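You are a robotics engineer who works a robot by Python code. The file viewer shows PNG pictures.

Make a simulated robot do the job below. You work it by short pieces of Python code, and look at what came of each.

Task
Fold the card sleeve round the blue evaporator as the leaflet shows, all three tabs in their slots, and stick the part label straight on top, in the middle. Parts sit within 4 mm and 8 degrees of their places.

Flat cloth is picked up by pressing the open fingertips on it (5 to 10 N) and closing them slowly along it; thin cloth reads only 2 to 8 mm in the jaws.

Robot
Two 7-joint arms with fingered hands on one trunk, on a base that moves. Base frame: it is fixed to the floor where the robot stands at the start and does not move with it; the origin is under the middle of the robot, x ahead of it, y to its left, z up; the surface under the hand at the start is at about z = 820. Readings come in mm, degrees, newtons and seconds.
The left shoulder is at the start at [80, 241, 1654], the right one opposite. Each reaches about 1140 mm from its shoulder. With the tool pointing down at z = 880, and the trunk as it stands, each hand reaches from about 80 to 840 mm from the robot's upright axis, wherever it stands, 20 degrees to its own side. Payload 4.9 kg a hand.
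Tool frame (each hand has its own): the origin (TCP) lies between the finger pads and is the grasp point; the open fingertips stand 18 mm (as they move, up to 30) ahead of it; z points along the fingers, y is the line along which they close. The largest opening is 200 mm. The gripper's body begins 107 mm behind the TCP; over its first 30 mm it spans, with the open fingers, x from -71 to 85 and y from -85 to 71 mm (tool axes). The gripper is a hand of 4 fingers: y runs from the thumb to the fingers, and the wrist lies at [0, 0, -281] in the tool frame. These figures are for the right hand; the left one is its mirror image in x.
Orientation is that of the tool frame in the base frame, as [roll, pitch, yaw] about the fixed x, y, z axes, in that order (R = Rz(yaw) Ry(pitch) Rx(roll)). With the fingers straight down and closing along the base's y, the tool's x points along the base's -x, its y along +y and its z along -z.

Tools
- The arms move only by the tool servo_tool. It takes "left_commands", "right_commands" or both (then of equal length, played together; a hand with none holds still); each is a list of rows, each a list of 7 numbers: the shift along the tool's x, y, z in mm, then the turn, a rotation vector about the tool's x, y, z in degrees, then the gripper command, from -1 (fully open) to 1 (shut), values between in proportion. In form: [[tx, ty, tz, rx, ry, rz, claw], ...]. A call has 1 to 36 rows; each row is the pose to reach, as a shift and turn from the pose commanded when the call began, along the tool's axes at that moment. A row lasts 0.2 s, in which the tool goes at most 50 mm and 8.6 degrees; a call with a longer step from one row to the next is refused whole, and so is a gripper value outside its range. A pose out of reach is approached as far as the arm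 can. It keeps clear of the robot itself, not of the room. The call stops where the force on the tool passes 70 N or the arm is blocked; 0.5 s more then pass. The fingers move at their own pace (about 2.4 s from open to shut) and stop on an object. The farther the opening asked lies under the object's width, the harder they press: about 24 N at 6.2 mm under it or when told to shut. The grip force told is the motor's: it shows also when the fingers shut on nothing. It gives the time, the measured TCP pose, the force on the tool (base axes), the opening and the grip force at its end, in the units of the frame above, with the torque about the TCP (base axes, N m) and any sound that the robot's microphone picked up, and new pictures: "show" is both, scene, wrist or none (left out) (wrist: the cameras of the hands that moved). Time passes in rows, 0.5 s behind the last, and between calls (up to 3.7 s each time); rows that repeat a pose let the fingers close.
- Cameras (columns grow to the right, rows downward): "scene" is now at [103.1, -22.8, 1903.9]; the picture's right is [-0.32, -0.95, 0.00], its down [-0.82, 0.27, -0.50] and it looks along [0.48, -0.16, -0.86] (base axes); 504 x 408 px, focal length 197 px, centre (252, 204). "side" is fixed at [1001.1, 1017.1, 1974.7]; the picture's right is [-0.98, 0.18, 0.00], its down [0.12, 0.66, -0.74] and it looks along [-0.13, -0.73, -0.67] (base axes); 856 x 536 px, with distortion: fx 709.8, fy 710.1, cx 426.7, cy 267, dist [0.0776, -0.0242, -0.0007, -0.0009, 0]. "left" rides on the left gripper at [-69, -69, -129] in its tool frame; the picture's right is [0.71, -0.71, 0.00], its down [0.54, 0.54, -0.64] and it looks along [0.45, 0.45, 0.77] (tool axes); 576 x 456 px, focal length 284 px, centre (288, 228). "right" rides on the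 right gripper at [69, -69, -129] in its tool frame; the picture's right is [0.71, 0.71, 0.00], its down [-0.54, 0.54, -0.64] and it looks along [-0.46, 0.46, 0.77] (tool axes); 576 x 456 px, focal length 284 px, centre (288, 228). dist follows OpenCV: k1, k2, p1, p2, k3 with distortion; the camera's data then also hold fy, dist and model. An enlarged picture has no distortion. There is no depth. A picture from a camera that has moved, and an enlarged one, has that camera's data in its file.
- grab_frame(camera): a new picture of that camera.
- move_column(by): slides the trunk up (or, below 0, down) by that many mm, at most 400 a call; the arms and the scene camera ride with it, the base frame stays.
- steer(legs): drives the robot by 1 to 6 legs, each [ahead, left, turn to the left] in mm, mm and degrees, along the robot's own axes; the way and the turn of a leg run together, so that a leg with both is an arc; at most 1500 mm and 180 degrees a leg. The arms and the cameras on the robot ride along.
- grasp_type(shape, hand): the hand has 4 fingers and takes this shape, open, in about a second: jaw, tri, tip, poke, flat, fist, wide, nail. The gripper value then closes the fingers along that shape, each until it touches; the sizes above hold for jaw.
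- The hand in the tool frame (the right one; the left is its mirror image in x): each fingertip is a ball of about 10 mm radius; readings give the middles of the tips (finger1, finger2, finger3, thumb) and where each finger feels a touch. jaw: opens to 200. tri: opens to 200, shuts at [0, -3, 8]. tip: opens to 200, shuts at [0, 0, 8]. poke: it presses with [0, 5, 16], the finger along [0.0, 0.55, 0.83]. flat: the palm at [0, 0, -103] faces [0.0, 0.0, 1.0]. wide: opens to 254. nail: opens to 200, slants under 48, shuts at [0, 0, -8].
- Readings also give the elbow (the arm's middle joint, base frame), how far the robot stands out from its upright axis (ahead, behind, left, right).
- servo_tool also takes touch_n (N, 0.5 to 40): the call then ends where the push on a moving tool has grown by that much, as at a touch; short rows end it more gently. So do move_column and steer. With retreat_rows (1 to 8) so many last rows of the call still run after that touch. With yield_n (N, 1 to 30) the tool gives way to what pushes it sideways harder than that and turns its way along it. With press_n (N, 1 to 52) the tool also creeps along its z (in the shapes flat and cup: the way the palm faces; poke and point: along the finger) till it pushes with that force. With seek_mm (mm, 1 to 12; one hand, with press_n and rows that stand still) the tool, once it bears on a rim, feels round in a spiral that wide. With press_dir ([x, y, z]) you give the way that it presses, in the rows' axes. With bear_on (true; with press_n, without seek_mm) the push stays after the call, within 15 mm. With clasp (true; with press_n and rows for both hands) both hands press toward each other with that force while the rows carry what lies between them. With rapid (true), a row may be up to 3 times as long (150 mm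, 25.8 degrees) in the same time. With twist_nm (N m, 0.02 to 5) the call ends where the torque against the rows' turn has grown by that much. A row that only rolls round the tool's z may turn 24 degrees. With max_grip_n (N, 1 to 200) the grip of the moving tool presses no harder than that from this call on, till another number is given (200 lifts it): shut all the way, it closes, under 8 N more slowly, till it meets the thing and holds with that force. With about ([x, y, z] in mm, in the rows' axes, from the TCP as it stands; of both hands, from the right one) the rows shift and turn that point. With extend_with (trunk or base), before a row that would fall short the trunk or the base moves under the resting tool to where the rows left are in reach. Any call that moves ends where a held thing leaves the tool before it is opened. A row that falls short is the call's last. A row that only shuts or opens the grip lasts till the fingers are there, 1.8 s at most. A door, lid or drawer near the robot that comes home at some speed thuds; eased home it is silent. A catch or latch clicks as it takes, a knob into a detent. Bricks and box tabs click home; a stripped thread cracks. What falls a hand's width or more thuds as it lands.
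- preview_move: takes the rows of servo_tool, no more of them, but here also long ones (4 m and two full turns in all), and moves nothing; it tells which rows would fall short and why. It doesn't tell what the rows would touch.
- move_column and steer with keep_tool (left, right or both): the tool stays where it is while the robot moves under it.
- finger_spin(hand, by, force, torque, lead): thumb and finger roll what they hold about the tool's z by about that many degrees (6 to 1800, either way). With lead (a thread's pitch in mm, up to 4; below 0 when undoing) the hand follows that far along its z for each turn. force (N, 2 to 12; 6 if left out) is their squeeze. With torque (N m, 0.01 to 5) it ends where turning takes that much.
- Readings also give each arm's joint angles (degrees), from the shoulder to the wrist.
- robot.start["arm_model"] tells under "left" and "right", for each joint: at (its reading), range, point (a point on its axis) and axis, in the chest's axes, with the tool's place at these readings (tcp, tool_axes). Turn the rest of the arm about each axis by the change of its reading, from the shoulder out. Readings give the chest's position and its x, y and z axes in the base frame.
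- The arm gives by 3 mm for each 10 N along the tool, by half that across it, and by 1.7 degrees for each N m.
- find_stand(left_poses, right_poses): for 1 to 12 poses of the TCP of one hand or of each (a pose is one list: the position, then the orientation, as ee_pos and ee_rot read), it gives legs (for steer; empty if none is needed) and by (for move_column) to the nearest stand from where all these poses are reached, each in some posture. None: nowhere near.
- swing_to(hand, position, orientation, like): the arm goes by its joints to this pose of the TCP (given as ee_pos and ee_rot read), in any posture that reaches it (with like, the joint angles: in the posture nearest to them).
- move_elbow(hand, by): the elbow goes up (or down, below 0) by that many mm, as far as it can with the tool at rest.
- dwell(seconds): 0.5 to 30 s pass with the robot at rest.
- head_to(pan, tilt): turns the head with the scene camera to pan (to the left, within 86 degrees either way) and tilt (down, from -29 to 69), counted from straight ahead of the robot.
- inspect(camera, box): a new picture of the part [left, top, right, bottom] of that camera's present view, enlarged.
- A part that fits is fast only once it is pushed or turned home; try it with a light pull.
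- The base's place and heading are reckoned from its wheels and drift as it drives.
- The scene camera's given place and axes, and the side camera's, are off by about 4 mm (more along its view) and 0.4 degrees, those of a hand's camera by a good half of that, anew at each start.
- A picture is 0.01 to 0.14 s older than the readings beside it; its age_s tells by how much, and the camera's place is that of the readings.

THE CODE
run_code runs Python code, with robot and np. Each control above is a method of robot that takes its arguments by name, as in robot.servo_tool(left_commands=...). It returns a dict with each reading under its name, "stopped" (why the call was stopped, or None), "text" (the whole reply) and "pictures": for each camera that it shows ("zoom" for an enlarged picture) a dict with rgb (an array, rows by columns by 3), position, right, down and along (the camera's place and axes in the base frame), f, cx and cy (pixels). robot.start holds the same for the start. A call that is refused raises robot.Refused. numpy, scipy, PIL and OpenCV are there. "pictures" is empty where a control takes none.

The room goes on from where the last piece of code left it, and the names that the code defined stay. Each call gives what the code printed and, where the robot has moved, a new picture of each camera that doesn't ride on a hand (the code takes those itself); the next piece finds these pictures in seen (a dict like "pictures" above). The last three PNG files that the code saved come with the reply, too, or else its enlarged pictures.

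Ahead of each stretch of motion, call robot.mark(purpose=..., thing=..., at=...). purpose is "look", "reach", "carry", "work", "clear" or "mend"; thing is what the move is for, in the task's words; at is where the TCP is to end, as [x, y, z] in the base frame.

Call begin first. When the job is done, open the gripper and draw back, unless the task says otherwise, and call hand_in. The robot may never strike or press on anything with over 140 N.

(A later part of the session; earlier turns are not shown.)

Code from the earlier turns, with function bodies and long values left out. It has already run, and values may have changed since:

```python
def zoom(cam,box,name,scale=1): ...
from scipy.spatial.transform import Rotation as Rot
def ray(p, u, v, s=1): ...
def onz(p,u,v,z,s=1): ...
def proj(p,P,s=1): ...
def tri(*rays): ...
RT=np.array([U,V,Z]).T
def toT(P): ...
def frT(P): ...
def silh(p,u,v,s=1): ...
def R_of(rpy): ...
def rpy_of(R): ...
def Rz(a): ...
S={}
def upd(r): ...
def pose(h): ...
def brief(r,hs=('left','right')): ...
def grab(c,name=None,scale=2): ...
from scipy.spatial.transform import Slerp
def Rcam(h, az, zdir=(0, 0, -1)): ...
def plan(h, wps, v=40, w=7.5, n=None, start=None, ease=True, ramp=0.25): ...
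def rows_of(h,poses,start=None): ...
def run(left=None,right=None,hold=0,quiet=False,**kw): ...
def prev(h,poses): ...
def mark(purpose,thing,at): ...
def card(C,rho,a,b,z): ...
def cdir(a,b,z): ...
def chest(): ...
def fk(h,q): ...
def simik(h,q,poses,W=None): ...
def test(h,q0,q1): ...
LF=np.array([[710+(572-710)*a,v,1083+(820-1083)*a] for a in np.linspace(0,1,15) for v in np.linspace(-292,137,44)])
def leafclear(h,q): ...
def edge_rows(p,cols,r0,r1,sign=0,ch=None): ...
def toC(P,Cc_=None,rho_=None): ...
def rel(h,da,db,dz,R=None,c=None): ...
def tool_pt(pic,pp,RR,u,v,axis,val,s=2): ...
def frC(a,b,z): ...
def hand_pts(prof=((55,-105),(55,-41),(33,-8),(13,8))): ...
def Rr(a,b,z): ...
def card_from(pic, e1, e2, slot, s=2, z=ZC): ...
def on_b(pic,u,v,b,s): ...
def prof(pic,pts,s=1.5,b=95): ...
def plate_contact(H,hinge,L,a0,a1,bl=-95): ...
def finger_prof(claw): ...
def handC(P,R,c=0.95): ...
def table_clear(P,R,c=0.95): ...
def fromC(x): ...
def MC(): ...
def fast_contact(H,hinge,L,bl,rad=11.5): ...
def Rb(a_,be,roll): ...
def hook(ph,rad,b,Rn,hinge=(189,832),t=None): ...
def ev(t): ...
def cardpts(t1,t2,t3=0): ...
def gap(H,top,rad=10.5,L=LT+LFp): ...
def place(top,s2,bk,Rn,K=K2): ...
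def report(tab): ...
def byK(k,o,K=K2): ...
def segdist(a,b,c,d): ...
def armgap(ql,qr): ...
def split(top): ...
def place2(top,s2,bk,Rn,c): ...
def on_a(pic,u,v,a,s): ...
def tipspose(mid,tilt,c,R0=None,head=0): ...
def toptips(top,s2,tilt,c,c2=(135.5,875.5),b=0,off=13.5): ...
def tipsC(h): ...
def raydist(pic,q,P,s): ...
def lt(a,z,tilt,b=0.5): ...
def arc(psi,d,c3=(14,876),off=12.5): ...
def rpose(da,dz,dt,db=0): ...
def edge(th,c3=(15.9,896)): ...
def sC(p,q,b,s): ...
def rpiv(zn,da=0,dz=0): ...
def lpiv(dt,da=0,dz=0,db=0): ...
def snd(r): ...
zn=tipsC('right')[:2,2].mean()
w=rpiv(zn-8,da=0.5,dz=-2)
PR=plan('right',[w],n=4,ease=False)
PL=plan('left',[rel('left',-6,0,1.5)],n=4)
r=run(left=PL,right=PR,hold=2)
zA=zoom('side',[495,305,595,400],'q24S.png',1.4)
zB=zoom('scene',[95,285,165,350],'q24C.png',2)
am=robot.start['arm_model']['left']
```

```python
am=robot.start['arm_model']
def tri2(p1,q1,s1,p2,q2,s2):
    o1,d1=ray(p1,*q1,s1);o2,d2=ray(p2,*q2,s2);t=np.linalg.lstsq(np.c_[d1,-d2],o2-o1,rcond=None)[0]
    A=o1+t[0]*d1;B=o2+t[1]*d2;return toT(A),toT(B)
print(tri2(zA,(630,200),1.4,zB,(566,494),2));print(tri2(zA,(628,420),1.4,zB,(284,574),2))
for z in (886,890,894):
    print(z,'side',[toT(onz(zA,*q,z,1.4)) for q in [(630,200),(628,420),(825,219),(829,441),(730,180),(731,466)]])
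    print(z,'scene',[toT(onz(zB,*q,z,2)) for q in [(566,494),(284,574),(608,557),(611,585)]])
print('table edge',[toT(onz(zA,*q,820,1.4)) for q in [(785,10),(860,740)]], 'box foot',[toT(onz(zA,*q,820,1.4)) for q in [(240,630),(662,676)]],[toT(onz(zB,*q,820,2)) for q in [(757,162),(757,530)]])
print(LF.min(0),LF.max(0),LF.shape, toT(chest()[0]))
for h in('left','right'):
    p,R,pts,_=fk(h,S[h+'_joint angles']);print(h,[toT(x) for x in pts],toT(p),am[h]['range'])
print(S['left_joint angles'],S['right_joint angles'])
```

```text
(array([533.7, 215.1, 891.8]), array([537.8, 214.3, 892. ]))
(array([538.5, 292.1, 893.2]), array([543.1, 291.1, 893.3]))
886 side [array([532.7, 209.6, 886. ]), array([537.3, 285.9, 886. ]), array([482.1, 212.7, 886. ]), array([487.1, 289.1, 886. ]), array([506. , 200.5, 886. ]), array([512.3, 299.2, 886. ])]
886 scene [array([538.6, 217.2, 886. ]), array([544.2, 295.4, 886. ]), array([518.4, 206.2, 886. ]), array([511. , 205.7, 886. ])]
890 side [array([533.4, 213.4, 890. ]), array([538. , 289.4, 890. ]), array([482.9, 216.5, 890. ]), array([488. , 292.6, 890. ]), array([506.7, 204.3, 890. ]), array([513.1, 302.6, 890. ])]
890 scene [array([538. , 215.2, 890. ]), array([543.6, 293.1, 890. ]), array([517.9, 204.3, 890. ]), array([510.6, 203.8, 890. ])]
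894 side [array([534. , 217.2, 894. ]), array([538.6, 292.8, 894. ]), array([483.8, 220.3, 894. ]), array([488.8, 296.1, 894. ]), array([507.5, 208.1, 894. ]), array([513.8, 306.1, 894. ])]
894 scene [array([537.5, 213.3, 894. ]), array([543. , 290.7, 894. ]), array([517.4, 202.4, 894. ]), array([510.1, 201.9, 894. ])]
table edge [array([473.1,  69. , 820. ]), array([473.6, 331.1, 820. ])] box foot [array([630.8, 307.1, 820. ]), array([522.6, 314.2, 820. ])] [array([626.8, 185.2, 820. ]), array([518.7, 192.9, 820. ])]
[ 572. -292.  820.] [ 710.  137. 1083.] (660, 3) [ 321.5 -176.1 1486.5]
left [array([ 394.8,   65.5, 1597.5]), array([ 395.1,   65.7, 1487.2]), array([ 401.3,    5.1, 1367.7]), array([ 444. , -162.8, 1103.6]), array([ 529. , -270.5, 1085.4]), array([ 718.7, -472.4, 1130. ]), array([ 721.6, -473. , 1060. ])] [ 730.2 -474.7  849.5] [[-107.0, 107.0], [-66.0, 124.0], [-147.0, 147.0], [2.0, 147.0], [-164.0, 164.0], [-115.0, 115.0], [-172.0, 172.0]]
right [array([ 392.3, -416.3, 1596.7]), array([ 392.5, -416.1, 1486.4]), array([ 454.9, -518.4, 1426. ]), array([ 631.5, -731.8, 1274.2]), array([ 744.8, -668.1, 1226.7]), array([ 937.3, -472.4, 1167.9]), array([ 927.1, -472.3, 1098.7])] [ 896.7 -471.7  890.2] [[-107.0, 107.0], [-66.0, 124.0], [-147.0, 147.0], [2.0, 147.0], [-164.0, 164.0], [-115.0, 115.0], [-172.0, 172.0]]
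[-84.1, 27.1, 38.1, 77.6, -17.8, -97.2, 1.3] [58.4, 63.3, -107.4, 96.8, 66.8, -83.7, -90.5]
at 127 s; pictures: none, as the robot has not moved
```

```python
from scipy.optimize import least_squares
from scipy.spatial import cKDTree
cH,AH=chest()
def rotm(a,t):
    K=np.zeros((len(t),3,3));K[:,0,1]=-a[:,2];K[:,0,2]=a[:,1];K[:,1,0]=a[:,2];K[:,1,2]=-a[:,0];K[:,2,0]=-a[:,1];K[:,2,1]=a[:,0]
    return np.eye(3)+np.sin(t)[:,None,None]*K+(1-np.cos(t))[:,None,None]*(K@K)
def fkv(h,Q,dz=0):
    m=am[h];n=len(Q);R=np.tile(np.eye(3),(n,1,1));t=np.zeros((n,3));pts=[]
    for i in range(7):
        p=R@np.array(m['point'][i])+t;a=R@np.array(m['axis'][i]);a/=np.linalg.norm(a,axis=1)[:,None]
        pts.append(p);G=rotm(a,np.radians(Q[:,i]-m['at'][i]));R=G@R;t=np.einsum('nij,nj->ni',G,t-p)+p
    M=RT.T@AH;c=toT(cH)+[0,0,dz]
    return (R@np.array(m['tcp'])+t)@M.T+c, M@R@np.array(m['tool_axes']).T, np.stack(pts,1)@M.T+c
HS=np.array([[0,0,-230,45],[0,0,-180,50],[0,0,-135,85],[-69,-69,-129,30],[0,70,-45,14],[0,-70,-45,14],[0,0,10,25],[35,0,45,6],[-35,0,45,6],[146,0,-15,14],[-146,0,-15,14],[110,0,-60,14],[-110,0,-60,14]],float)
def spheres(Q,dz=0):
    P,R,pts=fkv('left',Q,dz);s,e,w=pts[:,1],pts[:,3],pts[:,5]
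    C=[s+(e-s)*k for k in(0.6,0.8,1)]+[e+(w-e)*k for k in(0.2,0.4,0.6,0.8,1)];r=[58,55,55,52,50,48,45,45]
    for x in HS: C.append(P+R@x[:3]);r.append(x[3])
    return np.stack(C,1),np.array(r),P,R,pts
uu,vv=np.meshgrid(np.linspace(0,1,40),np.linspace(-292,137,60));LF2=np.c_[572+138*uu.ravel(),vv.ravel(),820+263*uu.ravel()]
kd=cKDTree(LF2)
def boxd(C,lo,hi):
    d=np.maximum(np.array(lo)-C,C-np.array(hi));return np.linalg.norm(np.maximum(d,0),axis=-1)+np.minimum(d.max(-1),0)
def capd(C,a,b,r):
    a=np.array(a,float);b=np.array(b,float);k=np.clip((C-a)@(b-a)/((b-a)@(b-a)),0,1);return np.linalg.norm(C-a-k[...,None]*(b-a),axis=-1)-r
def leafd(C):
    e1=np.array([138,0,263.]);L=np.linalg.norm(e1);e1/=L;d=C-[572,0,820];s=np.clip(d@e1,0,L)
    q=np.array([572,0,820])+s[...,None]*e1;q[...,1]=np.clip(C[...,1],-292,137)
    return np.minimum(np.linalg.norm(C-q,axis=-1),boxd(C,[650,-292,820],[751,137,960]))
RCAP=[]
def clear(Q,dz=0):
    C,r,P,R,pts=spheres(Q,dz)
    d=dict(leaf=leafd(C)-r,table=boxd(C,[473,-575,700],[1175,700,820])-r,disp=boxd(C,[514,185,820],[636,315,892])-r,
      pack=boxd(C,[815,-640,820],[955,-350,890])-r,col=capd(C,[321,-176,500],[321,-176,1330+dz],90)-r,
      chest=capd(C,[310,-300,1480+dz],[310,-50,1480+dz],125)-r)
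    d['chest'][:,:2]=999;d['col'][:,:1]=999
    d['right']=np.min([capd(C,*c) for c in RCAP],0)-r if RCAP else d['col']*0+999
    return d,P,R,pts
def Rlab(head,al,roll):   # table axes; tool along heading, pointing down by al; roll 0: thumb on top, 180: thumb below
    z=np.array([np.cos(np.radians(al)),0,-np.sin(np.radians(al))]);y=-np.array([z[2]*-1,0,z[0]]);x=np.cross(y,z)
    return Rz(head)@np.c_[x,y,z]@Rz(roll)
print(Rlab(0,0,0).round(2),Rlab(0,45,0).round(2))
lim=np.array(am['left']['range'])
def iks(P,R,n=60,dz=0,seed=0):
    rg=np.random.default_rng(seed);out=[]
    for k in range(n):
        q0=rg.uniform(lim[:,0]+15,lim[:,1]-15)
        def f(q):
            p,Rq,_=fkv('left',q[None],dz);return np.r_[(p[0]-P),300*Rot.from_matrix(Rq[0]@R.T).as_rotvec()]
        s=least_squares(f,q0,bounds=(lim[:,0]+3,lim[:,1]-3),max_nfev=60)
        if s.cost<0.5: out.append(s.x)
    return np.array(out)
for roll in(0,180):
    for nm,P,R in(('pick',[492,256,892],Rlab(-3.7,8,roll)),('place',[868,-475,912],Rlab(0,45,roll))):
        Q=iks(np.array(P,float),R,30);d,_,_,pts=clear(Q)
        ok=(d['leaf'].min(1)>20)&(d['col'].min(1)>-20)
        print(roll,nm)
        for q,e in sorted(zip(Q[ok].round().tolist(),pts[ok,3].round().tolist()))[::2]: print('  ',q,e)
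```

```text
[[ 0.  0.  1.]
 [-1.  0.  0.]
 [ 0. -1.  0.]] [[ 0.  -0.7  0.7]
 [-1.   0.   0. ]
 [ 0.  -0.7 -0.7]]
0 pick
   [-97.0, -62.0, -27.0, 99.0, 94.0, 112.0, 146.0] [424.0, 444.0, 1247.0]
   [-96.0, -62.0, -27.0, 99.0, 93.0, 111.0, 145.0] [421.0, 445.0, 1248.0]
   [6.0, -59.0, 29.0, 99.0, 147.0, -55.0, 44.0] [29.0, 51.0, 1227.0]
   [31.0, -46.0, 36.0, 99.0, 118.0, -74.0, 64.0] [126.0, -66.0, 1152.0]
   [41.0, -41.0, 37.0, 99.0, 110.0, -82.0, 67.0] [174.0, -88.0, 1128.0]
   [44.0, -40.0, 37.0, 99.0, -72.0, 85.0, -112.0] [190.0, -94.0, 1121.0]
0 place
   [-98.0, 78.0, 127.0, 80.0, 47.0, 11.0, 58.0] [365.0, -367.0, 1370.0]
   [-91.0, 86.0, 140.0, 80.0, 147.0, -10.0, -54.0] [415.0, -378.0, 1424.0]
   [-40.0, 23.0, -32.0, 80.0, 149.0, 84.0, 71.0] [536.0, -83.0, 1088.0]
   [-22.0, 69.0, -116.0, 80.0, -149.0, 84.0, 124.0] [762.0, -125.0, 1313.0]
   [-20.0, 65.0, -111.0, 80.0, -154.0, 86.0, 120.0] [757.0, -111.0, 1288.0]
180 pick
   [-1.0, -62.0, 27.0, 99.0, -23.0, 51.0, 37.0] [16.0, 92.0, 1247.0]
   [8.0, -59.0, 30.0, 99.0, -35.0, 56.0, 46.0] [33.0, 41.0, 1222.0]
   [13.0, -56.0, 32.0, 99.0, 137.0, -59.0, -128.0] [48.0, 12.0, 1207.0]
   [25.0, -49.0, 35.0, 99.0, -57.0, 69.0, 61.0] [99.0, -46.0, 1169.0]
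180 place
   [-97.0, 79.0, 129.0, 80.0, 42.0, 11.0, -118.0] [369.0, -369.0, 1376.0]
   [-88.0, 88.0, 144.0, 80.0, 130.0, -12.0, 139.0] [432.0, -379.0, 1437.0]
   [-74.0, 21.0, 15.0, 80.0, -44.0, -76.0, 61.0] [460.0, -118.0, 1082.0]
   [-50.0, 21.0, -18.0, 80.0, -35.0, -82.0, 68.0] [511.0, -92.0, 1083.0]
   [-36.0, 24.0, -39.0, 80.0, 152.0, 85.0, -107.0] [551.0, -78.0, 1091.0]
   [-27.0, 28.0, -54.0, 80.0, 158.0, 88.0, -101.0] [586.0, -69.0, 1103.0]
   [-24.0, 30.0, -59.0, 80.0, 161.0, 89.0, -99.0] [599.0, -66.0, 1110.0]
   [-18.0, 60.0, -105.0, 80.0, -161.0, 89.0, -66.0] [746.0, -94.0, 1257.0]
at 127 s; pictures: none, as the robot has not moved
```

```python
BASE=np.array([*toT([265.3,-245.9,0])[:2]]);print(BASE)
def tostand(P,R,st):
    # world pose -> equivalent pose for the present stand, if the robot stood at st=(du,dv,turn)
    G=Rz(-st[2]);c=np.r_[BASE,0];return G@(np.array(P,float)-c-[st[0],st[1],0])+c,G@R
def fromstand(P,st):
    c=np.r_[BASE,0];return (np.array(P)-c)@Rz(st[2]).T+c+[st[0],st[1],0]
def bestik(h,P,R,q0,dz=0):
    L=np.array(am[h]['range']);mid=L.mean(1);hw=(L[:,1]-L[:,0])/2
    def f(q):
        p,Rq,_=fkv(h,q[None],dz);return np.r_[(p[0]-P),300*Rot.from_matrix(Rq[0]@R.T).as_rotvec(),3*((q-mid)/hw)**3]
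    s=least_squares(f,q0,bounds=(L[:,0]+1,L[:,1]-1),max_nfev=100)
    return s.x,np.linalg.norm(s.fun[:6])
def Rpoke(fd,az):
    # right hand: poking finger along fd (table axes), tool's y side toward az
    fd=np.array(fd,float);fd/=np.linalg.norm(fd);c=np.array([np.cos(np.radians(az)),np.sin(np.radians(az)),0]);c-=(c@fd)*fd;c/=np.linalg.norm(c)
    ft=np.array([0,0.55,0.83]);ft/=np.linalg.norm(ft);ct=np.array([0,ft[2],-ft[1]])
    return np.c_[c,np.cross(fd,c),fd]@np.c_[ct,np.cross(ft,ct),ft].T
print('right now',(RT.T@pose('right')[1]).round(2))
for st in[(0,0,0),(-60,0,15),(-100,0,15),(-100,-40,10),(-140,-40,10),(-60,-30,25),(-180,0,0)]:
    print(st)
    for nm,P,R,q0 in(('pick0',[492,256,892],Rlab(-3.7,8,0),[10,-20,40,99,90,-70,60]),('pick180',[492,256,892],Rlab(-3.7,8,180),[10,-20,40,99,90,-70,-110]),('place0',[868,-475,912],Rlab(0,45,0),[-74,21,15,80,-44,-76,-110]),('place180',[868,-475,912],Rlab(0,45,180),[-74,21,15,80,-44,-76,61])):
        q,e=bestik('left',*tostand(P,R,st),q0);pts=fkv('left',q[None])[2][0]
        print('  ',nm,q.round(),round(e),fromstand(pts[3],st).round())
    Rr0=Rot.from_rotvec([0,np.radians(22),0]).as_matrix()@RT.T@pose('right')[1]
    q,e=bestik('right',*tostand([912,-475,893],Rr0,st),S['right_joint angles']);print('   right',q.round(),round(e),fromstand(fkv('right',q[None])[2][0][3],st).round())
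```

```text
[ 318.7 -171.1]
right now [[-0.7 -0.7 -0.1]
 [-0.7  0.7  0. ]
 [ 0.1  0.1 -1. ]]
(0, 0, 0)
   pick0 [ 43. -40.  37.  99. 109. -84.  68.] 0 [ 186.  -93. 1123.]
   pick180 [  44.  -39.   37.   99.  108.  -85. -111.] 0 [ 193.  -95. 1120.]
   place0 [ -47.   21.  -22.   80.  -34.  -82. -111.] 0 [ 518.  -90. 1084.]
   place180 [-55.  20. -10.  80. -37. -81.  66.] 0 [ 499.  -98. 1082.]
   right [  41.   69. -110.   70.   93.  -91. -103.] 0 [ 730. -659. 1317.]
(-60, 0, 15)
   pick0 [ 34. -36.  22. 105. 101. -74.  72.] 0 [ 105.  -87. 1104.]
   pick180 [  35.  -36.   22.  105.  100.  -75. -107.] 0 [ 111.  -90. 1102.]
   place0 [ -45.   37.  -45.   63.  -18.  -76. -105.] 0 [ 508.  -95. 1147.]
   place180 [-54.  33. -27.  63. -27. -73.  68.] 0 [ 472. -111. 1132.]
   right [  58.   70. -111.   70.   93.  -91. -105.] 0 [ 724. -644. 1321.]
(-100, 0, 15)
   pick0 [ 34. -35.  18. 105.  99. -70.  74.] 0 [  77.  -81. 1096.]
   pick180 [  36.  -34.   18.  105.   98.  -71. -106.] 0 [  82.  -83. 1095.]
   place0 [ -43.   42.  -50.   56.  -12.  -72. -103.] 0 [ 497. -103. 1173.]
   place180 [-52.  37. -29.  56. -24. -69.  69.] 0 [ 458. -121. 1154.]
   right [  52.   69. -107.   59.   93.  -93. -111.] 0 [ 705. -609. 1315.]
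(-100, -40, 10)
   pick0 [ 34. -32.  26. 102. 101. -72.  75.] 0 [  92.  -90. 1087.]
   pick180 [  35.  -31.   26.  102.  100.  -73. -105.] 0 [  97.  -93. 1086.]
   place0 [ -35.   33.  -44.   68.  -20.  -75. -110.] 0 [ 483. -105. 1128.]
   place180 [-51.  28. -16.  68. -31. -71.  61.] 0 [ 432. -135. 1112.]
   right [  41.   68. -105.   54.   94.  -93. -109.] 0 [ 706. -618. 1310.]
(-140, -40, 10)
   pick0 [ 34. -30.  22. 102.  99. -69.  77.] 0 [  66.  -84. 1080.]
   pick180 [  35.  -30.   22.  102.   98.  -69. -103.] 0 [  70.  -86. 1079.]
   place0 [ -34.   38.  -47.   61.  -15.  -72. -108.] 0 [ 473. -112. 1152.]
   place180 [-49.  32. -16.  62. -29. -67.  60.] 0 [ 417. -146. 1131.]
   right [  33.   67.  -99.   39.   91.  -96. -117.] 0 [ 686. -562. 1304.]
(-60, -30, 25)
   pick0 [ 21. -31.  22. 103.  99. -70.  76.] 0 [  78.  -86. 1085.]
   pick180 [  23.  -31.   21.  103.   98.  -71. -104.] 0 [  83.  -89. 1084.]
   place0 [ -46.   41.  -57.   62.  -10.  -74. -103.] 0 [ 503.  -99. 1163.]
   place180 [-54.  35. -38.  62. -20. -72.  69.] 0 [ 465. -116. 1141.]
   right [  71.   72. -115.   78.   94.  -88. -101.] 0 [ 745. -671. 1330.]
(-180, 0, 0)
   pick0 [ 45. -33.  19. 104.  99. -67.  75.] 0 [  55.  -74. 1091.]
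   pick180 [  46.  -33.   19.  104.   99.  -67. -105.] 0 [  60.  -76. 1090.]
   place0 [ -29.   41.  -45.   55.  -15.  -70. -107.] 0 [ 476. -113. 1168.]
   place180 [-49.  35.  -2.  55. -36. -64.  59.] 0 [ 407. -156. 1147.]
   right [  10.   67.  -86.   11.   82.  -94. -133.] 37 [ 627. -446. 1315.]
at 127 s; pictures: none, as the robot has not moved
```

```python
def clear2(Q,st=(0,0,0),dz=0,rc=True):
    C0,r,P,R,pts=spheres(Q,dz);C=fromstand(C0,st)
    d=dict(leaf=leafd(C)-r,table=boxd(C,[473,-575,700],[1175,700,820])-r,disp=boxd(C,[514,185,820],[636,315,892])-r,
      pack=boxd(C,[815,-640,820],[955,-350,890])-r,col=capd(C0,[321,-176,500],[321,-176,1330+dz],100)-r,
      chest=capd(C0,[310,-300,1480+dz],[310,-50,1480+dz],125)-r)
    d['chest'][:,:2]=999;d['col'][:,:1]=999
    d['right']=np.min([capd(C0,*c) for c in RCAP],0)-r if RCAP else d['col']*0+999
    return d,fromstand(P,st),Rz(st[2])@R,fromstand(pts,st)
MARG=dict(leaf=70,table=35,disp=15,pack=25,col=5,chest=15,right=40)
def optpath(q0,Pg,Rg,qg,st=(0,0,0),N=20,init=None,dz=0):
    Q0=np.linspace(q0,qg,N+1)[1:] if init is None else init
    def f(x):
        Q=np.vstack([q0,x.reshape(N,7)]);d,P,R,pts=clear2(Q,st,dz)
        rv=Rot.from_matrix(R[1:]@R[:-1].transpose(0,2,1)).as_rotvec(degrees=True)
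        cols=[np.diff(Q,axis=0)*1.0,np.diff(P,axis=0)*0.25,rv*1.0]
        cols+=[np.maximum(0,MARG[k]-d[k][1:])*1.5 for k in d]
        cols+=[np.maximum(0,Q[1:]-(lim[:,1]-15))*4,np.maximum(0,(lim[:,0]+15)-Q[1:])*4]
        acc=np.vstack([np.diff(P,2,axis=0),np.zeros((1,3))])*0.6;cols.append(acc)
        return np.r_[np.hstack(cols).ravel(),(P[-1]-Pg)*10,Rot.from_matrix(R[-1]@Rg.T).as_rotvec(degrees=True)*30]
    m=len(f(Q0.ravel()));k=(m-6)//N;sp=np.zeros((m,N*7),bool)
    for i in range(N): sp[i*k:(i+1)*k,max(0,i-1)*7:min(N,i+2)*7]=True
    sp[-6:,-7:]=True
    s=least_squares(f,Q0.ravel(),jac_sparsity=sp,max_nfev=250)
    return np.vstack([q0,s.x.reshape(N,7)]),s.cost
def report(Q,st=(0,0,0),dz=0,step=2):
    d,P,R,pts=clear2(Q,st,dz)
    print('len',np.linalg.norm(np.diff(P,axis=0),axis=1).sum().round(),'rot',np.degrees(Rot.from_matrix(R[1:]@R[:-1].transpose(0,2,1)).magnitude()).sum().round(),{k:round(d[k].min()) for k in d})
    for i in list(range(0,len(Q)-1,step))+[len(Q)-1]: print('  ',Q[i].round().astype(int),P[i].round().astype(int),R[i][:,2].round(1),pts[i,3].round().astype(int),round(d['leaf'][i].min()))
import time
qL=np.array(S['left_joint angles'],float)
# start: lifted off
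Ps=np.array([690,-476,950.]);Rs=RT.T@pose('left')[1]
qs0=simik('left',qL,plan('left',[(Ps,None,None)],n=8))[-1];print(qs0)
RCAP=[([925,-474,1050],[1000,-474,1230],85)]
res={}
for st in[(0,0,0),(-280,0,0)]:
  for roll,qg in((0,[31,-46,36,99,118,-74,64]),(180,[31,-46,36,99,118,-74,-116]),(180,[25,-49,35,99,-57,69,61])):
    t0=time.time();Pg=np.array([435,260,900.]);Rg=Rlab(-3.7,8,roll)
    qg2,e=bestik('left',*tostand(Pg,Rg,st),qg)
    Q,c=optpath(qs0,Pg,Rg,qg2,st);res[st,roll,qg[5]]=Q;print(st,roll,round(c),round(time.time()-t0));report(Q,st,step=4)
```

```text
[ -88.5   27.8   36.8   91.   -18.9 -111.2    2.3]
(0, 0, 0) 0 6545 12
len 1312.0 rot 225.0 {'leaf': 67, 'table': 50, 'disp': 15, 'pack': 67, 'col': -50, 'chest': 196, 'right': 38}
   [ -88   28   37   91  -19 -111    2] [ 690 -476  950] [ 0. -0. -1.] [ 426 -171 1107] 78
   [ -59   13   23  125   21 -100   25] [ 793 -405 1132] [ 0.2 -0.7 -0.7] [ 481  -47 1061] 72
   [ -30    3   35  132   58 -100   31] [ 865 -146 1176] [ 0.3 -0.8 -0.5] [ 460   56 1043] 84
   [  -2   -6   46  130   79 -100   36] [ 826  132 1160] [ 0.6 -0.7 -0.3] [ 380   97 1039] 69
   [ 22 -24  47 118  98 -97  50] [ 652  261 1050] [ 0.8 -0.5 -0.2] [ 238   37 1067] 72
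   [ 41 -42  44  97 112 -89  67] [435 260 900] [ 1.  -0.1 -0.1] [ 167  -89 1132] 140
(0, 0, 0) 180 7282 9
len 1453.0 rot 111.0 {'leaf': 63, 'table': 47, 'disp': 14, 'pack': 67, 'col': -50, 'chest': 192, 'right': 33}
   [ -88   28   37   91  -19 -111    2] [ 690 -476  950] [ 0. -0. -1.] [ 426 -171 1107] 78
   [ -60   13   25  131   -1 -100  -20] [ 869 -311 1155] [ 0.5 -0.4 -0.7] [ 478  -44 1060] 81
   [ -30    7   39  131   29 -100  -51] [ 955  -17 1133] [ 0.6 -0.4 -0.7] [ 486   44 1048] 77
   [ -2  -1  49 123  56 -97 -79] [ 881  250 1080] [ 0.7 -0.4 -0.5] [ 420   97 1040] 69
   [ 22 -20  49 114  85 -92 -97] [670 331 999] [ 0.9 -0.4 -0.3] [ 266   49 1057] 76
   [  41  -41   44   97  111  -89 -113] [435 260 900] [ 1.  -0.1 -0.1] [ 168  -89 1132] 140
(0, 0, 0) 180 30660 5
len 1690.0 rot 216.0 {'leaf': -16, 'table': 34, 'disp': 14, 'pack': 67, 'col': -50, 'chest': 193, 'right': 35}
   [ -88   28   37   91  -19 -111    2] [ 690 -476  950] [ 0. -0. -1.] [ 426 -171 1107] 78
   [-74  30  54 108 -59 -87 -11] [1015 -112 1114] [ 0.6  0.4 -0.7] [ 492 -160 1111] 80
   [-76 -24  73  93 -65  -6  35] [1082  261  984] [ 1.   0.1 -0.1] [ 393  242 1074] 64
   [-40 -37  59  99 -54  25  47] [875 378 967] [ 1.  -0.1 -0.1] [ 228  257 1117] 136
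   [ -9 -48  49 103 -50  53  56] [629 360 960] [ 1.  -0.2 -0.1] [  91  148 1167] 86
   [ 24 -52  40  97 -53  74  59] [435 260 900] [ 1.  -0.1 -0.1] [  80  -46 1186] 140
(-280, 0, 0) 0 3577 25
len 749.0 rot 220.0 {'leaf': 79, 'table': 35, 'disp': 15, 'pack': 286, 'col': -50, 'chest': 209, 'right': 73}
   [ -88   28   37   91  -19 -111    2] [ 410 -476  950] [ 0. -0. -1.] [ 146 -171 1107] 132
   [-67   0  27 116  19 -98  27] [ 450 -333  932] [ 0.  -0.4 -0.9] [ 148   39 1040] 83
   [-43 -15  26 122  47 -88  43] [ 465 -190  937] [ 0.  -0.7 -0.7] [  69  136 1046] 88
   [-19 -28  27 119  72 -75  51] [470 -43 928] [ 0.4 -0.8 -0.5] [ -42  143 1074] 89
   [  1 -35  27 112  93 -62  61] [459 107 918] [ 0.8 -0.6 -0.3] [-111   81 1099] 91
   [ 19 -36  24 105 111 -47  73] [435 260 900] [ 1.  -0.1 -0.1] [-111    7 1103] 140
(-280, 0, 0) 180 3050 23
len 742.0 rot 117.0 {'leaf': 70, 'table': 46, 'disp': 15, 'pack': 279, 'col': -50, 'chest': 209, 'right': 73}
   [ -88   28   37   91  -19 -111    2] [ 410 -476  950] [ 0. -0. -1.] [ 146 -171 1107] 132
   [-68  -6  19 122  11 -94  -3] [ 409 -324  922] [ 0.1 -0.4 -0.9] [ 125   81 1038] 70
   [-40 -26  15 132  33 -80 -22] [ 401 -173  917] [ 0.2 -0.6 -0.8] [  -1  181 1069] 70
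   [-13 -38  18 129  55 -69 -50] [409 -29 906] [ 0.4 -0.6 -0.7] [-119  134 1110] 74
   [ 11 -40  22 119  79 -61 -78] [420 115 899] [ 0.8 -0.5 -0.4] [-140   32 1119] 109
   [  31  -33   21  105  103  -55 -104] [435 260 900] [ 1.  -0.1 -0.1] [ -75  -30 1092] 140
(-280, 0, 0) 180 2412 15
len 750.0 rot 93.0 {'leaf': 70, 'table': 35, 'disp': 14, 'pack': 283, 'col': -50, 'chest': 209, 'right': 73}
   [ -88   28   37   91  -19 -111    2] [ 410 -476  950] [ 0. -0. -1.] [ 146 -171 1107] 132
   [-75  -7  18 119  -9 -86  13] [ 440 -329  907] [ 0.4 -0.3 -0.9] [ 124   86 1039] 72
   [-60 -29  11 128 -10 -60  19] [ 452 -193  896] [ 0.6 -0.3 -0.7] [  34  229 1077] 70
   [-44 -45  11 127 -10 -30  20] [460 -52 888] [ 0.7 -0.3 -0.6] [ -82  272 1140] 70
   [-29 -51  17 118  -9   0  22] [455  99 884] [ 0.9 -0.2 -0.4] [-161  233 1175] 77
   [-23 -51  28 105  -5  25  26] [435 260 900] [ 1.  -0.1 -0.1] [-176  211 1177] 140
at 127 s; pictures: none, as the robot has not moved
```

```python
def densify(Q,dz=0,k=4):
    t=np.arange(len(Q));tt=np.linspace(0,len(Q)-1,k*(len(Q)-1)+1);from scipy.interpolate import CubicSpline
    return fkv('left',CubicSpline(t,Q)(tt),dz)[:2]
def follow(q0,P,R,dz=0):
    return np.array([q0]+simik('left',q0,[(frT(p-[0,0,dz]),RT@r) for p,r in zip(P[1:],R[1:])]))
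MARG.update(leaf=80,disp=45,table=35,right=50)
for dz in(0,150):
    if dz==0: q0=qs0;RCAP=[([935,-490,1030],[1020,-510,1200],85)]
    else: q0=simik('left',qL,plan('left',[([710,-476,855],None,None)],n=4))[-1];RCAP=[([920,-474,1160],[945,-474,1320],85)]
    Pg=np.array([405,262,905.]);Rg=Rlab(-3.7,8,180)
    qg2,e=bestik('left',Pg,Rg,[31,-46,36,99,118,-74,-116],dz)
    init=res[(0,0,0),180,-116][1:]
    Q,c=optpath(q0,Pg,Rg,qg2,init=init,dz=dz);res['o',dz]=Q;print(dz,round(c));report(Q,dz=dz,step=3)
    P,R=densify(Q,dz);Qf=follow(q0,P,R,dz);print('followed');report(Qf,dz=dz,step=12)
```

```text
Traceback (most recent call last):
  File "code101", line 13, in <module>
    init=res[(0,0,0),180,-116][1:]
         ~~~^^^^^^^^^^^^^^^^^^
KeyError: ((0, 0, 0), 180, -116)
at 127 s; pictures: none, as the robot has not moved
```

```python
print(res.keys())
for dz in(0,150):
    if dz==0: q0=qs0;RCAP=[([935,-490,1030],[1020,-510,1200],85)]
    else: q0=simik('left',qL,plan('left',[([710,-476,855],None,None)],n=4))[-1];RCAP=[([920,-474,1160],[945,-474,1320],85)]
    Pg=np.array([405,262,905.]);Rg=Rlab(-3.7,8,180)
    init=res[(0,0,0),180,-74][1:]
    Q,c=optpath(q0,Pg,Rg,None,init=init,dz=dz);res['o',dz]=Q;print(dz,round(c));report(Q,dz=dz,step=3)
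    P,R=densify(Q,dz);Qf=follow(q0,P,R,dz);print('followed');report(Qf,dz=dz,step=12)
```

```text
dict_keys([((0, 0, 0), 0, -74), ((0, 0, 0), 180, -74), ((0, 0, 0), 180, 69), ((-280, 0, 0), 0, -74), ((-280, 0, 0), 180, -74), ((-280, 0, 0), 180, 69)])
0 7636
len 1515.0 rot 123.0 {'leaf': 74, 'table': 76, 'disp': 43, 'pack': 67, 'col': -50, 'chest': 192, 'right': 46}
   [ -88   28   37   91  -19 -111    2] [ 690 -476  950] [ 0. -0. -1.] [ 426 -171 1107] 78
   [ -67   16   18  125   -9 -101   -8] [ 810 -409 1144] [ 0.5 -0.4 -0.8] [ 470  -79 1069] 74
   [ -45   11   27  133   15 -100  -33] [ 920 -213 1165] [ 0.5 -0.5 -0.7] [ 497   -8 1056] 88
   [-21   6  38 131  38 -99 -61] [ 952   33 1139] [ 0.6 -0.5 -0.6] [ 481   61 1046] 80
   [  1   1  46 123  58 -97 -86] [ 892  245 1099] [ 0.8 -0.4 -0.5] [ 434   97 1041] 77
   [ 19 -12  50 117  81 -96 -98] [ 724  332 1047] [ 0.9 -0.4 -0.3] [ 320   74 1044] 80
   [  34  -31   50  108  102  -96 -105] [520 308 979] [ 0.9 -0.3 -0.2] [ 203  -24 1091] 146
   [  41  -41   48   95  111  -93 -113] [405 262 905] [ 1.  -0.1 -0.1] [ 170  -88 1130] 165
followed
len 1522.0 rot 124.0 {'leaf': 72, 'table': 76, 'disp': 39, 'pack': 67, 'col': -50, 'chest': 182, 'right': 42}
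   [ -88   28   37   91  -19 -111    2] [ 690 -476  950] [ 0. -0. -1.] [ 426 -171 1107] 78
   [ -84   19   37  125  -13 -100  -14] [ 810 -409 1144] [ 0.5 -0.4 -0.8] [ 439 -106 1074] 74
   [ -65   15   50  133   12 -102  -40] [ 920 -213 1165] [ 0.5 -0.5 -0.7] [ 485  -49 1062] 95
   [ -44   11   64  131   35 -103  -66] [ 952   33 1139] [ 0.6 -0.5 -0.6] [ 493   24 1051] 75
   [-29   4  78 123  56 -99 -88] [ 892  245 1099] [ 0.8 -0.4 -0.5] [ 449   83 1042] 77
   [ -5 -24  64 117  88 -82 -96] [ 724  332 1047] [ 0.9 -0.4 -0.3] [ 238  117 1070] 80
   [  21  -40   51  108  110  -84 -108] [520 308 979] [ 0.9 -0.3 -0.2] [ 132   -1 1129] 146
   [  34  -46   46   95  118  -86 -116] [405 262 905] [ 1.  -0.1 -0.1] [ 127  -77 1156] 165
150 4925
len 1062.0 rot 158.0 {'leaf': 78, 'table': 76, 'disp': 49, 'pack': 100, 'col': -40, 'chest': 221, 'right': 46}
   [-86  26  38  80 -17 -99   3] [ 710 -476 1005] [ 0. -0. -1.] [ 435 -157 1249] 107
   [ -70    7   23  116   16 -100   -2] [ 708 -412 1135] [ 0.  -0.5 -0.9] [ 443  -15 1198] 78
   [-50  -5  24 130  45 -99 -23] [ 714 -291 1200] [-0.  -0.7 -0.7] [ 408   79 1188] 79
   [-28 -19  29 132  72 -99 -48] [ 693 -134 1205] [-0.  -0.9 -0.5] [ 309  136 1202] 80
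   [ -6 -32  36 129  89 -99 -76] [ 638   25 1185] [ 0.3 -0.9 -0.4] [ 188  114 1241] 81
   [  11  -39   42  112  100  -98 -100] [ 559  149 1111] [ 0.6 -0.8 -0.2] [ 138   44 1269] 87
   [  22  -37   46   85  107  -96 -120] [468 225 989] [ 0.9 -0.4 -0.1] [ 157    4 1261] 144
   [  27  -32   52   64  110  -93 -133] [405 262 905] [ 1.  -0.1 -0.1] [ 188    0 1244] 165
followed
len 1065.0 rot 158.0 {'leaf': 74, 'table': 76, 'disp': 46, 'pack': 100, 'col': -40, 'chest': 221, 'right': 41}
   [-86  26  38  80 -17 -99   3] [ 710 -476 1005] [ 0. -0. -1.] [ 435 -157 1249] 107
   [ -90    9   46  116   14 -101   -6] [ 708 -412 1135] [ 0.  -0.5 -0.9] [ 426  -32 1200] 78
   [-82  -8  53 130  47 -95 -20] [ 714 -291 1200] [-0.  -0.7 -0.7] [ 423  110 1191] 79
   [-63 -32  51 132  79 -79 -42] [ 693 -134 1205] [-0.  -0.9 -0.5] [ 329  271 1243] 80
   [-36 -50  44 129 100 -72 -78] [ 638   25 1185] [ 0.3 -0.9 -0.4] [ 154  280 1325] 81
   [ -13  -55   41  112  116  -74 -108] [ 559  149 1111] [ 0.6 -0.8 -0.2] [  64  172 1352] 87
   [   3  -49   39   85  127  -79 -129] [468 225 989] [ 0.9 -0.4 -0.1] [  78   80 1319] 144
   [  11  -42   41   64  133  -81 -140] [405 262 905] [ 1.  -0.1 -0.1] [ 120   41 1283] 165
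at 127 s; pictures: none, as the robot has not moved
```

```python
HS_tip=HS.copy()
HS_open=np.array([[0,0,-230,45],[0,0,-180,50],[0,0,-135,85],[-69,-69,-129,30]]+[[x*r,y*r,z,14] for x,y in((1,0),(-1,0),(0,1),(0,-1)) for r,z in((110,8),(100,-50))],float)
HS=HS_open
# right standby
Rst=Rb(-np.sin(np.radians(25)),0,-90)
Pst=np.array([985,-485,965.])
wr=[rel('right',4,0,14),(toT(pose('right')[0])+[35,-3,50],Rb(-np.sin(np.radians(15)),0,-90),-0.3),(Pst,Rst,0.5)]
PR=plan('right',wr,v=16,w=4)
qr=simik('right',S['right_joint angles'],PR);print(len(PR),qr[-1],toT(fk('right',qr[-1])[2][3]),toT(fk('right',qr[-1])[2][5]))
zt=RT.T@Rst[:,2];RCAP=[(Pst-zt*50,Pst-zt*140,85),(Pst-zt*140,Pst-zt*281,50),(Pst-zt*281,toT(fk('right',qr[-1])[2][3]),55)]
pre=plan('left',[([712,-476,872],None,None)],n=4);q0=simik('left',qL,pre)[-1]
Qi=res['o',0];Qi=np.vstack([(q0+Qi[0])/2,Qi])
MARG.update(leaf=70,disp=40,table=35,right=50,pack=20)
Pg=np.array([405,262,905.]);Rg=Rlab(-3.7,8,180)
Q,c=optpath(q0,Pg,Rg,None,N=len(Qi),init=Qi);Qout=Q;report(Q,step=2)
```

```text
10 [  39.7   69.5  -96.4   67.1   85.6  -98.4 -105. ] [ 739.1 -652.5 1325.8] [1103.6 -485.4 1219.4]
len 1501.0 rot 120.0 {'leaf': 67, 'table': 27, 'disp': 39, 'pack': 10, 'col': -40, 'chest': 197, 'right': 48}
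   [ -86   27   38   82  -18 -101    2] [ 712 -476  872] [ 0. -0. -1.] [ 435 -161 1101] 89
   [ -71   21   22  101   -7 -101   -4] [ 794 -465  996] [ 0.2 -0.3 -0.9] [ 475 -117 1085] 68
   [ -63   19   22  115    0 -101  -15] [ 853 -409 1095] [ 0.3 -0.4 -0.8] [ 493  -90 1078] 67
   [ -51   15   26  125   12 -100  -28] [ 904 -298 1131] [ 0.4 -0.5 -0.7] [ 502  -39 1064] 80
   [ -38   10   31  129   25 -100  -42] [ 937 -158 1134] [ 0.5 -0.5 -0.7] [ 496   14 1053] 70
   [ -24    6   36  129   38 -100  -57] [ 950  -10 1122] [ 0.5 -0.5 -0.6] [ 482   55 1047] 71
   [ -10    3   42  125   50 -100  -73] [ 927  130 1101] [ 0.6 -0.5 -0.6] [ 457   84 1043] 69
   [  3  -3  46 122  62 -98 -85] [ 856  243 1073] [ 0.7 -0.5 -0.5] [ 403   97 1039] 68
   [ 14 -13  49 121  75 -97 -91] [ 742  305 1045] [ 0.8 -0.4 -0.4] [ 319   80 1045] 71
   [ 25 -24  52 118  87 -95 -99] [ 613  328 1013] [ 0.9 -0.3 -0.4] [ 240   31 1067] 108
   [  34  -34   52  112   97  -94 -106] [492 314 971] [ 0.9 -0.2 -0.3] [ 186  -36 1103] 154
   [  41  -41   48   95  111  -93 -113] [405 262 905] [ 1.  -0.1 -0.1] [ 170  -88 1130] 173
at 127 s; pictures: none, as the robot has not moved
```

```python
from scipy.interpolate import CubicSpline
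from scipy.spatial.transform import RotationSpline
def timed(Pk,Rk,n,r0=0.14,r1=0.1,v=49,w=8,claw=(-1,-1)):
    Pk=np.array(Pk);RR=Rot.from_matrix(np.array(Rk))
    t=np.r_[0,np.cumsum(np.maximum(np.linalg.norm(np.diff(Pk,axis=0),axis=1)/v,np.degrees((RR[:-1].inv()*RR[1:]).magnitude())/w))]
    fp=CubicSpline(t,Pk,bc_type='natural');fr=RotationSpline(t,RR)
    tt=np.linspace(0,t[-1],1500);pp=fp(tt);rr=fr(tt)
    s=np.r_[0,np.cumsum(np.maximum(np.linalg.norm(np.diff(pp,axis=0),axis=1)/v,np.degrees((rr[:-1].inv()*rr[1:]).magnitude())/w))]
    x=np.linspace(0,1,2001);vel=np.minimum(1,np.minimum(x/r0,(1-x)/r1)+1e-3);pr=np.r_[0,np.cumsum((vel[1:]+vel[:-1])/2)];pr/=pr[-1]
    fs=np.interp(np.arange(1,n+1)/n,x,pr);ti=np.interp(fs*s[-1],s,tt)
    out=[(frT(fp(a)),RT@fr(a).as_matrix(),float(claw[0]+(claw[1]-claw[0])*f)) for a,f in zip(ti,fs)]
    return out
def steps(h,PS):
    p0,R0=pose(h);P=np.array([p0]+[x[0] for x in PS]);R=Rot.from_matrix(np.array([R0]+[x[1] for x in PS]))
    return np.linalg.norm(np.diff(P,axis=0),axis=1).round(),np.degrees((R[:-1].inv()*R[1:]).magnitude()).round(1)
Pq,Rq,_=fkv('left',Qout)
p0,R0=pose('left')
Pk=[toT(p0),[716,-476,880]]+list(Pq[1:]);Rk=[RT.T@R0,Rq[0]]+list(Rq[1:])
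Pk[2]=np.array(Pk[2])+[-15,0,0];Pk[3]=np.array(Pk[3])+[-15,0,0]
PL=timed(Pk,Rk,36,r0=0.16,r1=0.1);print(steps('left',PL))
PR=plan('right',wr,n=7,ramp=0.3);print(steps('right',PR))
def rspheres(P,R,claw):
    fp=finger_prof(claw);L=[(np.array([0,0,-135.]),85),(np.array([0,0,-200.]),50),(np.array([0,0,-281.]),50),(np.array([69,-69,-129.]),30)]
    for x,y in((1,0),(-1,0),(0,1),(0,-1)):
        for f in fp[1:]: L.append((np.array([x*f[0],y*f[0],f[1]]),13))
    return np.array([toT(P+R@c) for c,_ in L]),np.array([r for _,r in L])
ql=np.array(simik('left',qL,PL));C,rr_,_,_,pts=spheres(ql);d,_,_,_=clear2(ql)
for i in range(36):
    k=min(i,len(PR)-1);Cr,rs=rspheres(PR[k][0],PR[k][1],min(PR[k][2],-0.44+0.16*(i+1)))
    g=(np.linalg.norm(C[i][:,None]-Cr[None],axis=2)-rr_[:,None]-rs[None]).min()
    if i<12 or i%3==2: print(i,toT(PL[i][0]).round(),ql[i].round(),'right',round(g),{k:round(d[k][i].min()) for k in('leaf','pack','table','disp')})
print(robot.preview_move(left_commands=rows_of('left',PL))['text']);prev('right',PR)
```

```text
(array([ 4., 13., 22., 27., 32., 47., 50., 50., 50., 49., 50., 50., 50., 50., 50., 50., 50., 50., 50., 50., 50., 50., 50., 50., 50., 50., 50., 50., 50., 50.,
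       50., 50., 44., 29., 17.,  5.]), array([0. , 0.2, 0.2, 4.4, 6.4, 6.1, 4.9, 5.2, 5.3, 4.7, 3.6, 2.9, 2.3, 2.1, 2. , 2. , 1.9, 1.9, 2.1, 2.2, 2.5, 2.8, 2.8, 2.8, 3.2, 3. , 3.1, 3.4, 3.6, 3.8,
       4.6, 6.8, 7.7, 5.7, 3.4, 1.1]))
(array([ 6., 17., 24., 24., 24., 17.,  6.]), array([0. , 1.2, 3.2, 3.7, 4.3, 3. , 1. ]))
0 [ 732. -476.  850.] [-84.  28.  38.  77. -18. -97.   1.] right 18 {'leaf': 72, 'pack': -10, 'table': 4, 'disp': 361}
1 [ 725. -476.  860.] [-85.  27.  38.  79. -18. -99.   1.] right 32 {'leaf': 79, 'pack': -2, 'table': 15, 'disp': 361}
2 [ 716. -476.  880.] [ -86.   27.   38.   82.  -18. -102.    2.] right 59 {'leaf': 89, 'pack': 6, 'table': 35, 'disp': 360}
3 [ 722. -475.  906.] [ -86.   25.   38.   88.  -16. -102.   -0.] right 79 {'leaf': 90, 'pack': 0, 'table': 53, 'disp': 348}
4 [ 741. -474.  932.] [ -86.   24.   38.   94.  -13. -101.   -3.] right 91 {'leaf': 76, 'pack': 18, 'table': 69, 'disp': 334}
5 [ 765. -470.  973.] [ -85.   23.   38.  100.  -12. -100.   -7.] right 85 {'leaf': 65, 'pack': 59, 'table': 98, 'disp': 327}
6 [ 792. -460. 1013.] [ -84.   23.   38.  104.  -12. -100.  -10.] right 64 {'leaf': 64, 'pack': 99, 'table': 130, 'disp': 328}
7 [ 822. -444. 1049.] [-81.  23.  39. 109. -10. -99. -14.] right 47 {'leaf': 69, 'pack': 100, 'table': 158, 'disp': 324}
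8 [ 846. -420. 1085.] [ -78.   23.   40.  114.   -6. -100.  -20.] right 49 {'leaf': 66, 'pack': 118, 'table': 186, 'disp': 317}
9 [ 868. -383. 1111.] [ -75.   22.   42.  119.   -1. -101.  -25.] right 50 {'leaf': 65, 'pack': 140, 'table': 205, 'disp': 302}
10 [ 888. -340. 1125.] [ -72.   20.   44.  122.    4. -101.  -30.] right 63 {'leaf': 74, 'pack': 163, 'table': 202, 'disp': 284}
11 [ 905. -294. 1132.] [ -69.   18.   47.  125.    8. -101.  -35.] right 87 {'leaf': 81, 'pack': 191, 'table': 196, 'disp': 264}
14 [ 939. -149. 1133.] [ -58.   13.   55.  129.   22. -102.  -49.] right 195 {'leaf': 74, 'pack': 247, 'table': 183, 'disp': 212}
17 [ 949.   -0. 1121.] [ -46.   10.   63.  128.   35. -103.  -63.] right 329 {'leaf': 68, 'pack': 335, 'table': 176, 'disp': 175}
20 [ 922.  144. 1098.] [ -36.    7.   72.  125.   49. -103.  -77.] right 472 {'leaf': 73, 'pack': 444, 'table': 170, 'disp': 146}
23 [ 836.  259. 1067.] [-27. -13.  73. 122.  70. -89. -82.] right 605 {'leaf': 66, 'pack': 538, 'table': 142, 'disp': 134}
26 [ 702.  316. 1035.] [ -5. -29.  61. 121.  87. -80. -92.] right 704 {'leaf': 78, 'pack': 597, 'table': 105, 'disp': 75}
29 [559. 328. 997.] [  14.  -40.   55.  116.  100.  -79. -104.] right 769 {'leaf': 130, 'pack': 639, 'table': 63, 'disp': 41}
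32 [438. 287. 935.] [  29.  -46.   48.  104.  113.  -83. -113.] right 789 {'leaf': 167, 'pack': 642, 'table': 37, 'disp': 78}
35 [405. 262. 905.] [  33.  -47.   46.   95.  118.  -86. -116.] right 786 {'leaf': 173, 'pack': 634, 'table': 61, 'disp': 96}
left hand would fall short: row 9, 10, 11, 12, 13, 14, 15, 16, 17, 18, 19, 20, 21, 22, 23, 24, 25, 26, 27, 28, 29, 30, 31, 32, 33, 34, 35, 36 (row 9: the arm would meet the other arm; short by 51.0 mm and 6.0 degrees; another posture of the arm reaches the last pose; with extend_with the robot looks for a place from which the rows are in reach)
left fingertips at the last pose, as now bent (base frame): [[430.0, 46.0, 904.0], [479.0, 145.0, 1013.0], [499.0, 254.0, 904.0], [450.0, 155.0, 795.0]]
every row is in reach
right fingertips at the last pose, as now bent (base frame): [[760.0, -758.0, 979.0], [791.0, -646.0, 978.0], [893.0, -674.0, 931.0], [864.0, -786.0, 931.0]]
at 127 s; pictures: scene, side
```

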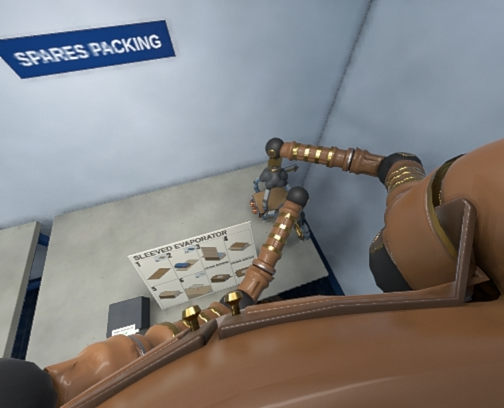

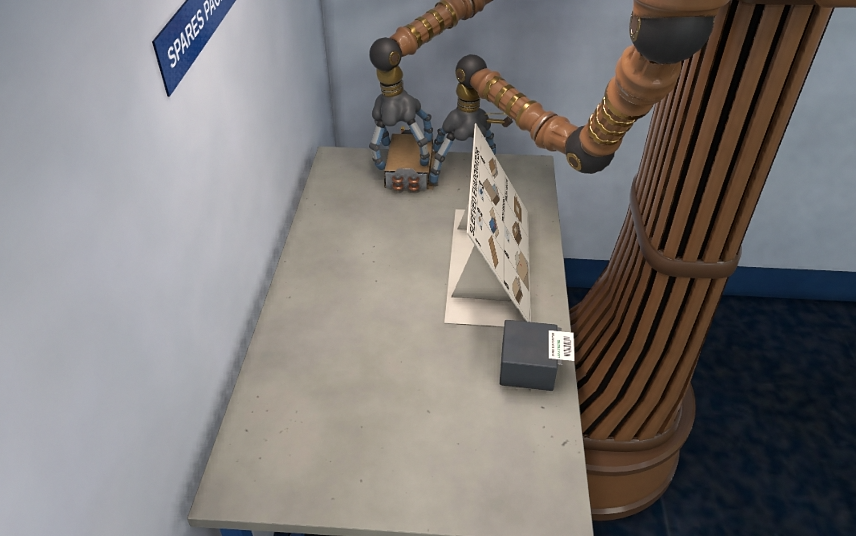

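```python
Pk=[toT(p0),[719,-476,885],[735,-474,945]]+list(Pq[1:]);Rk=[RT.T@R0,Rq[0],Slerp([0,1],Rot.from_matrix(Rq[:2]))(0.8).as_matrix()]+list(Rq[1:])
print(Pq[:4])
del Pk[3],Rk[3]
Pk[3]=np.array(Pk[3])+[-15,0,5];Pk[4]=np.array(Pk[4])+[-12,0,0]
PL=timed(Pk,Rk,36,r0=0.14,r1=0.085);print(steps('left',PL))
ql=np.array(simik('left',qL,PL));C,rr_,_,_,pts=spheres(ql);d,_,_,_=clear2(ql)
for i in range(12):
    k=min(i,len(PR)-1);Cr,rs=rspheres(PR[k][0],PR[k][1],min(PR[k][2],-0.44+0.16*(i+1)))
    g=(np.linalg.norm(C[i][:,None]-Cr[None],axis=2)-rr_[:,None]-rs[None]).min()
    print(i,toT(PL[i][0]).round(),'right',round(g),{k:round(d[k][i].min()) for k in('leaf','pack','table','disp')})
print({k:round(d[k][3:].min()) for k in d})
PRf=PR+[PR[-1]]*(36-len(PR))
print(robot.preview_move(left_commands=rows_of('left',PL),right_commands=rows_of('right',PRf))['text'])
```

```text
[[ 712.  -476.   872. ]
 [ 757.4 -473.9  934.3]
 [ 794.3 -465.1  996.1]
 [ 824.4 -442.8 1052.1]]
(array([ 5., 14., 24., 33., 42., 48., 48., 48., 48., 48., 48., 48., 49., 49., 49., 49., 49., 49., 48., 48., 48., 48., 48., 48., 48., 48., 48., 49., 49., 48.,
       48., 48., 46., 34., 19.,  6.]), array([0. , 0.2, 0.3, 4.1, 7. , 6.9, 6.1, 5.1, 4.6, 4.1, 3.3, 2.6, 2.2, 2. , 1.9, 1.9, 1.8, 1.9, 2. , 2.2, 2.4, 2.8, 2.7, 2.8, 3.1, 3. , 3. , 3.3, 3.5, 3.7,
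       4.3, 6.1, 7.9, 6.5, 3.9, 1.3]))
0 [ 732. -476.  850.] right 18 {'leaf': 72, 'pack': -10, 'table': 5, 'disp': 361}
1 [ 726. -476.  863.] right 31 {'leaf': 79, 'pack': -3, 'table': 18, 'disp': 362}
2 [ 719. -476.  886.] right 57 {'leaf': 90, 'pack': 4, 'table': 41, 'disp': 362}
3 [ 723. -475.  919.] right 76 {'leaf': 90, 'pack': 10, 'table': 67, 'disp': 353}
4 [ 743. -473.  957.] right 83 {'leaf': 74, 'pack': 43, 'table': 92, 'disp': 340}
5 [ 774. -467.  994.] right 76 {'leaf': 66, 'pack': 82, 'table': 117, 'disp': 332}
6 [ 799. -453. 1032.] right 58 {'leaf': 62, 'pack': 103, 'table': 145, 'disp': 322}
7 [ 826. -433. 1068.] right 58 {'leaf': 60, 'pack': 111, 'table': 172, 'disp': 317}
8 [ 855. -407. 1097.] right 48 {'leaf': 67, 'pack': 126, 'table': 195, 'disp': 312}
9 [ 876. -369. 1116.] right 53 {'leaf': 67, 'pack': 147, 'table': 206, 'disp': 296}
10 [ 894. -325. 1128.] right 70 {'leaf': 77, 'pack': 172, 'table': 200, 'disp': 277}
11 [ 910. -280. 1133.] right 95 {'leaf': 83, 'pack': 200, 'table': 194, 'disp': 259}
{'leaf': 60, 'table': 28, 'disp': 33, 'pack': 10, 'col': -40, 'chest': 192, 'right': 48}
left hand would fall short: row 34 (row 34: the arm would meet the robot's body; short by 23.0 mm and 4.0 degrees; another posture of the arm reaches the last pose; with extend_with the robot looks for a place from which the rows are in reach)
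left fingertips at the last pose, as now bent (base frame): [[430.0, 46.0, 904.0], [479.0, 145.0, 1013.0], [499.0, 254.0, 904.0], [450.0, 155.0, 795.0]]
right fingertips at the last pose, as now bent (base frame): [[760.0, -758.0, 979.0], [791.0, -646.0, 978.0], [893.0, -674.0, 931.0], [864.0, -786.0, 931.0]]
at 127 s; pictures: scene, side
```

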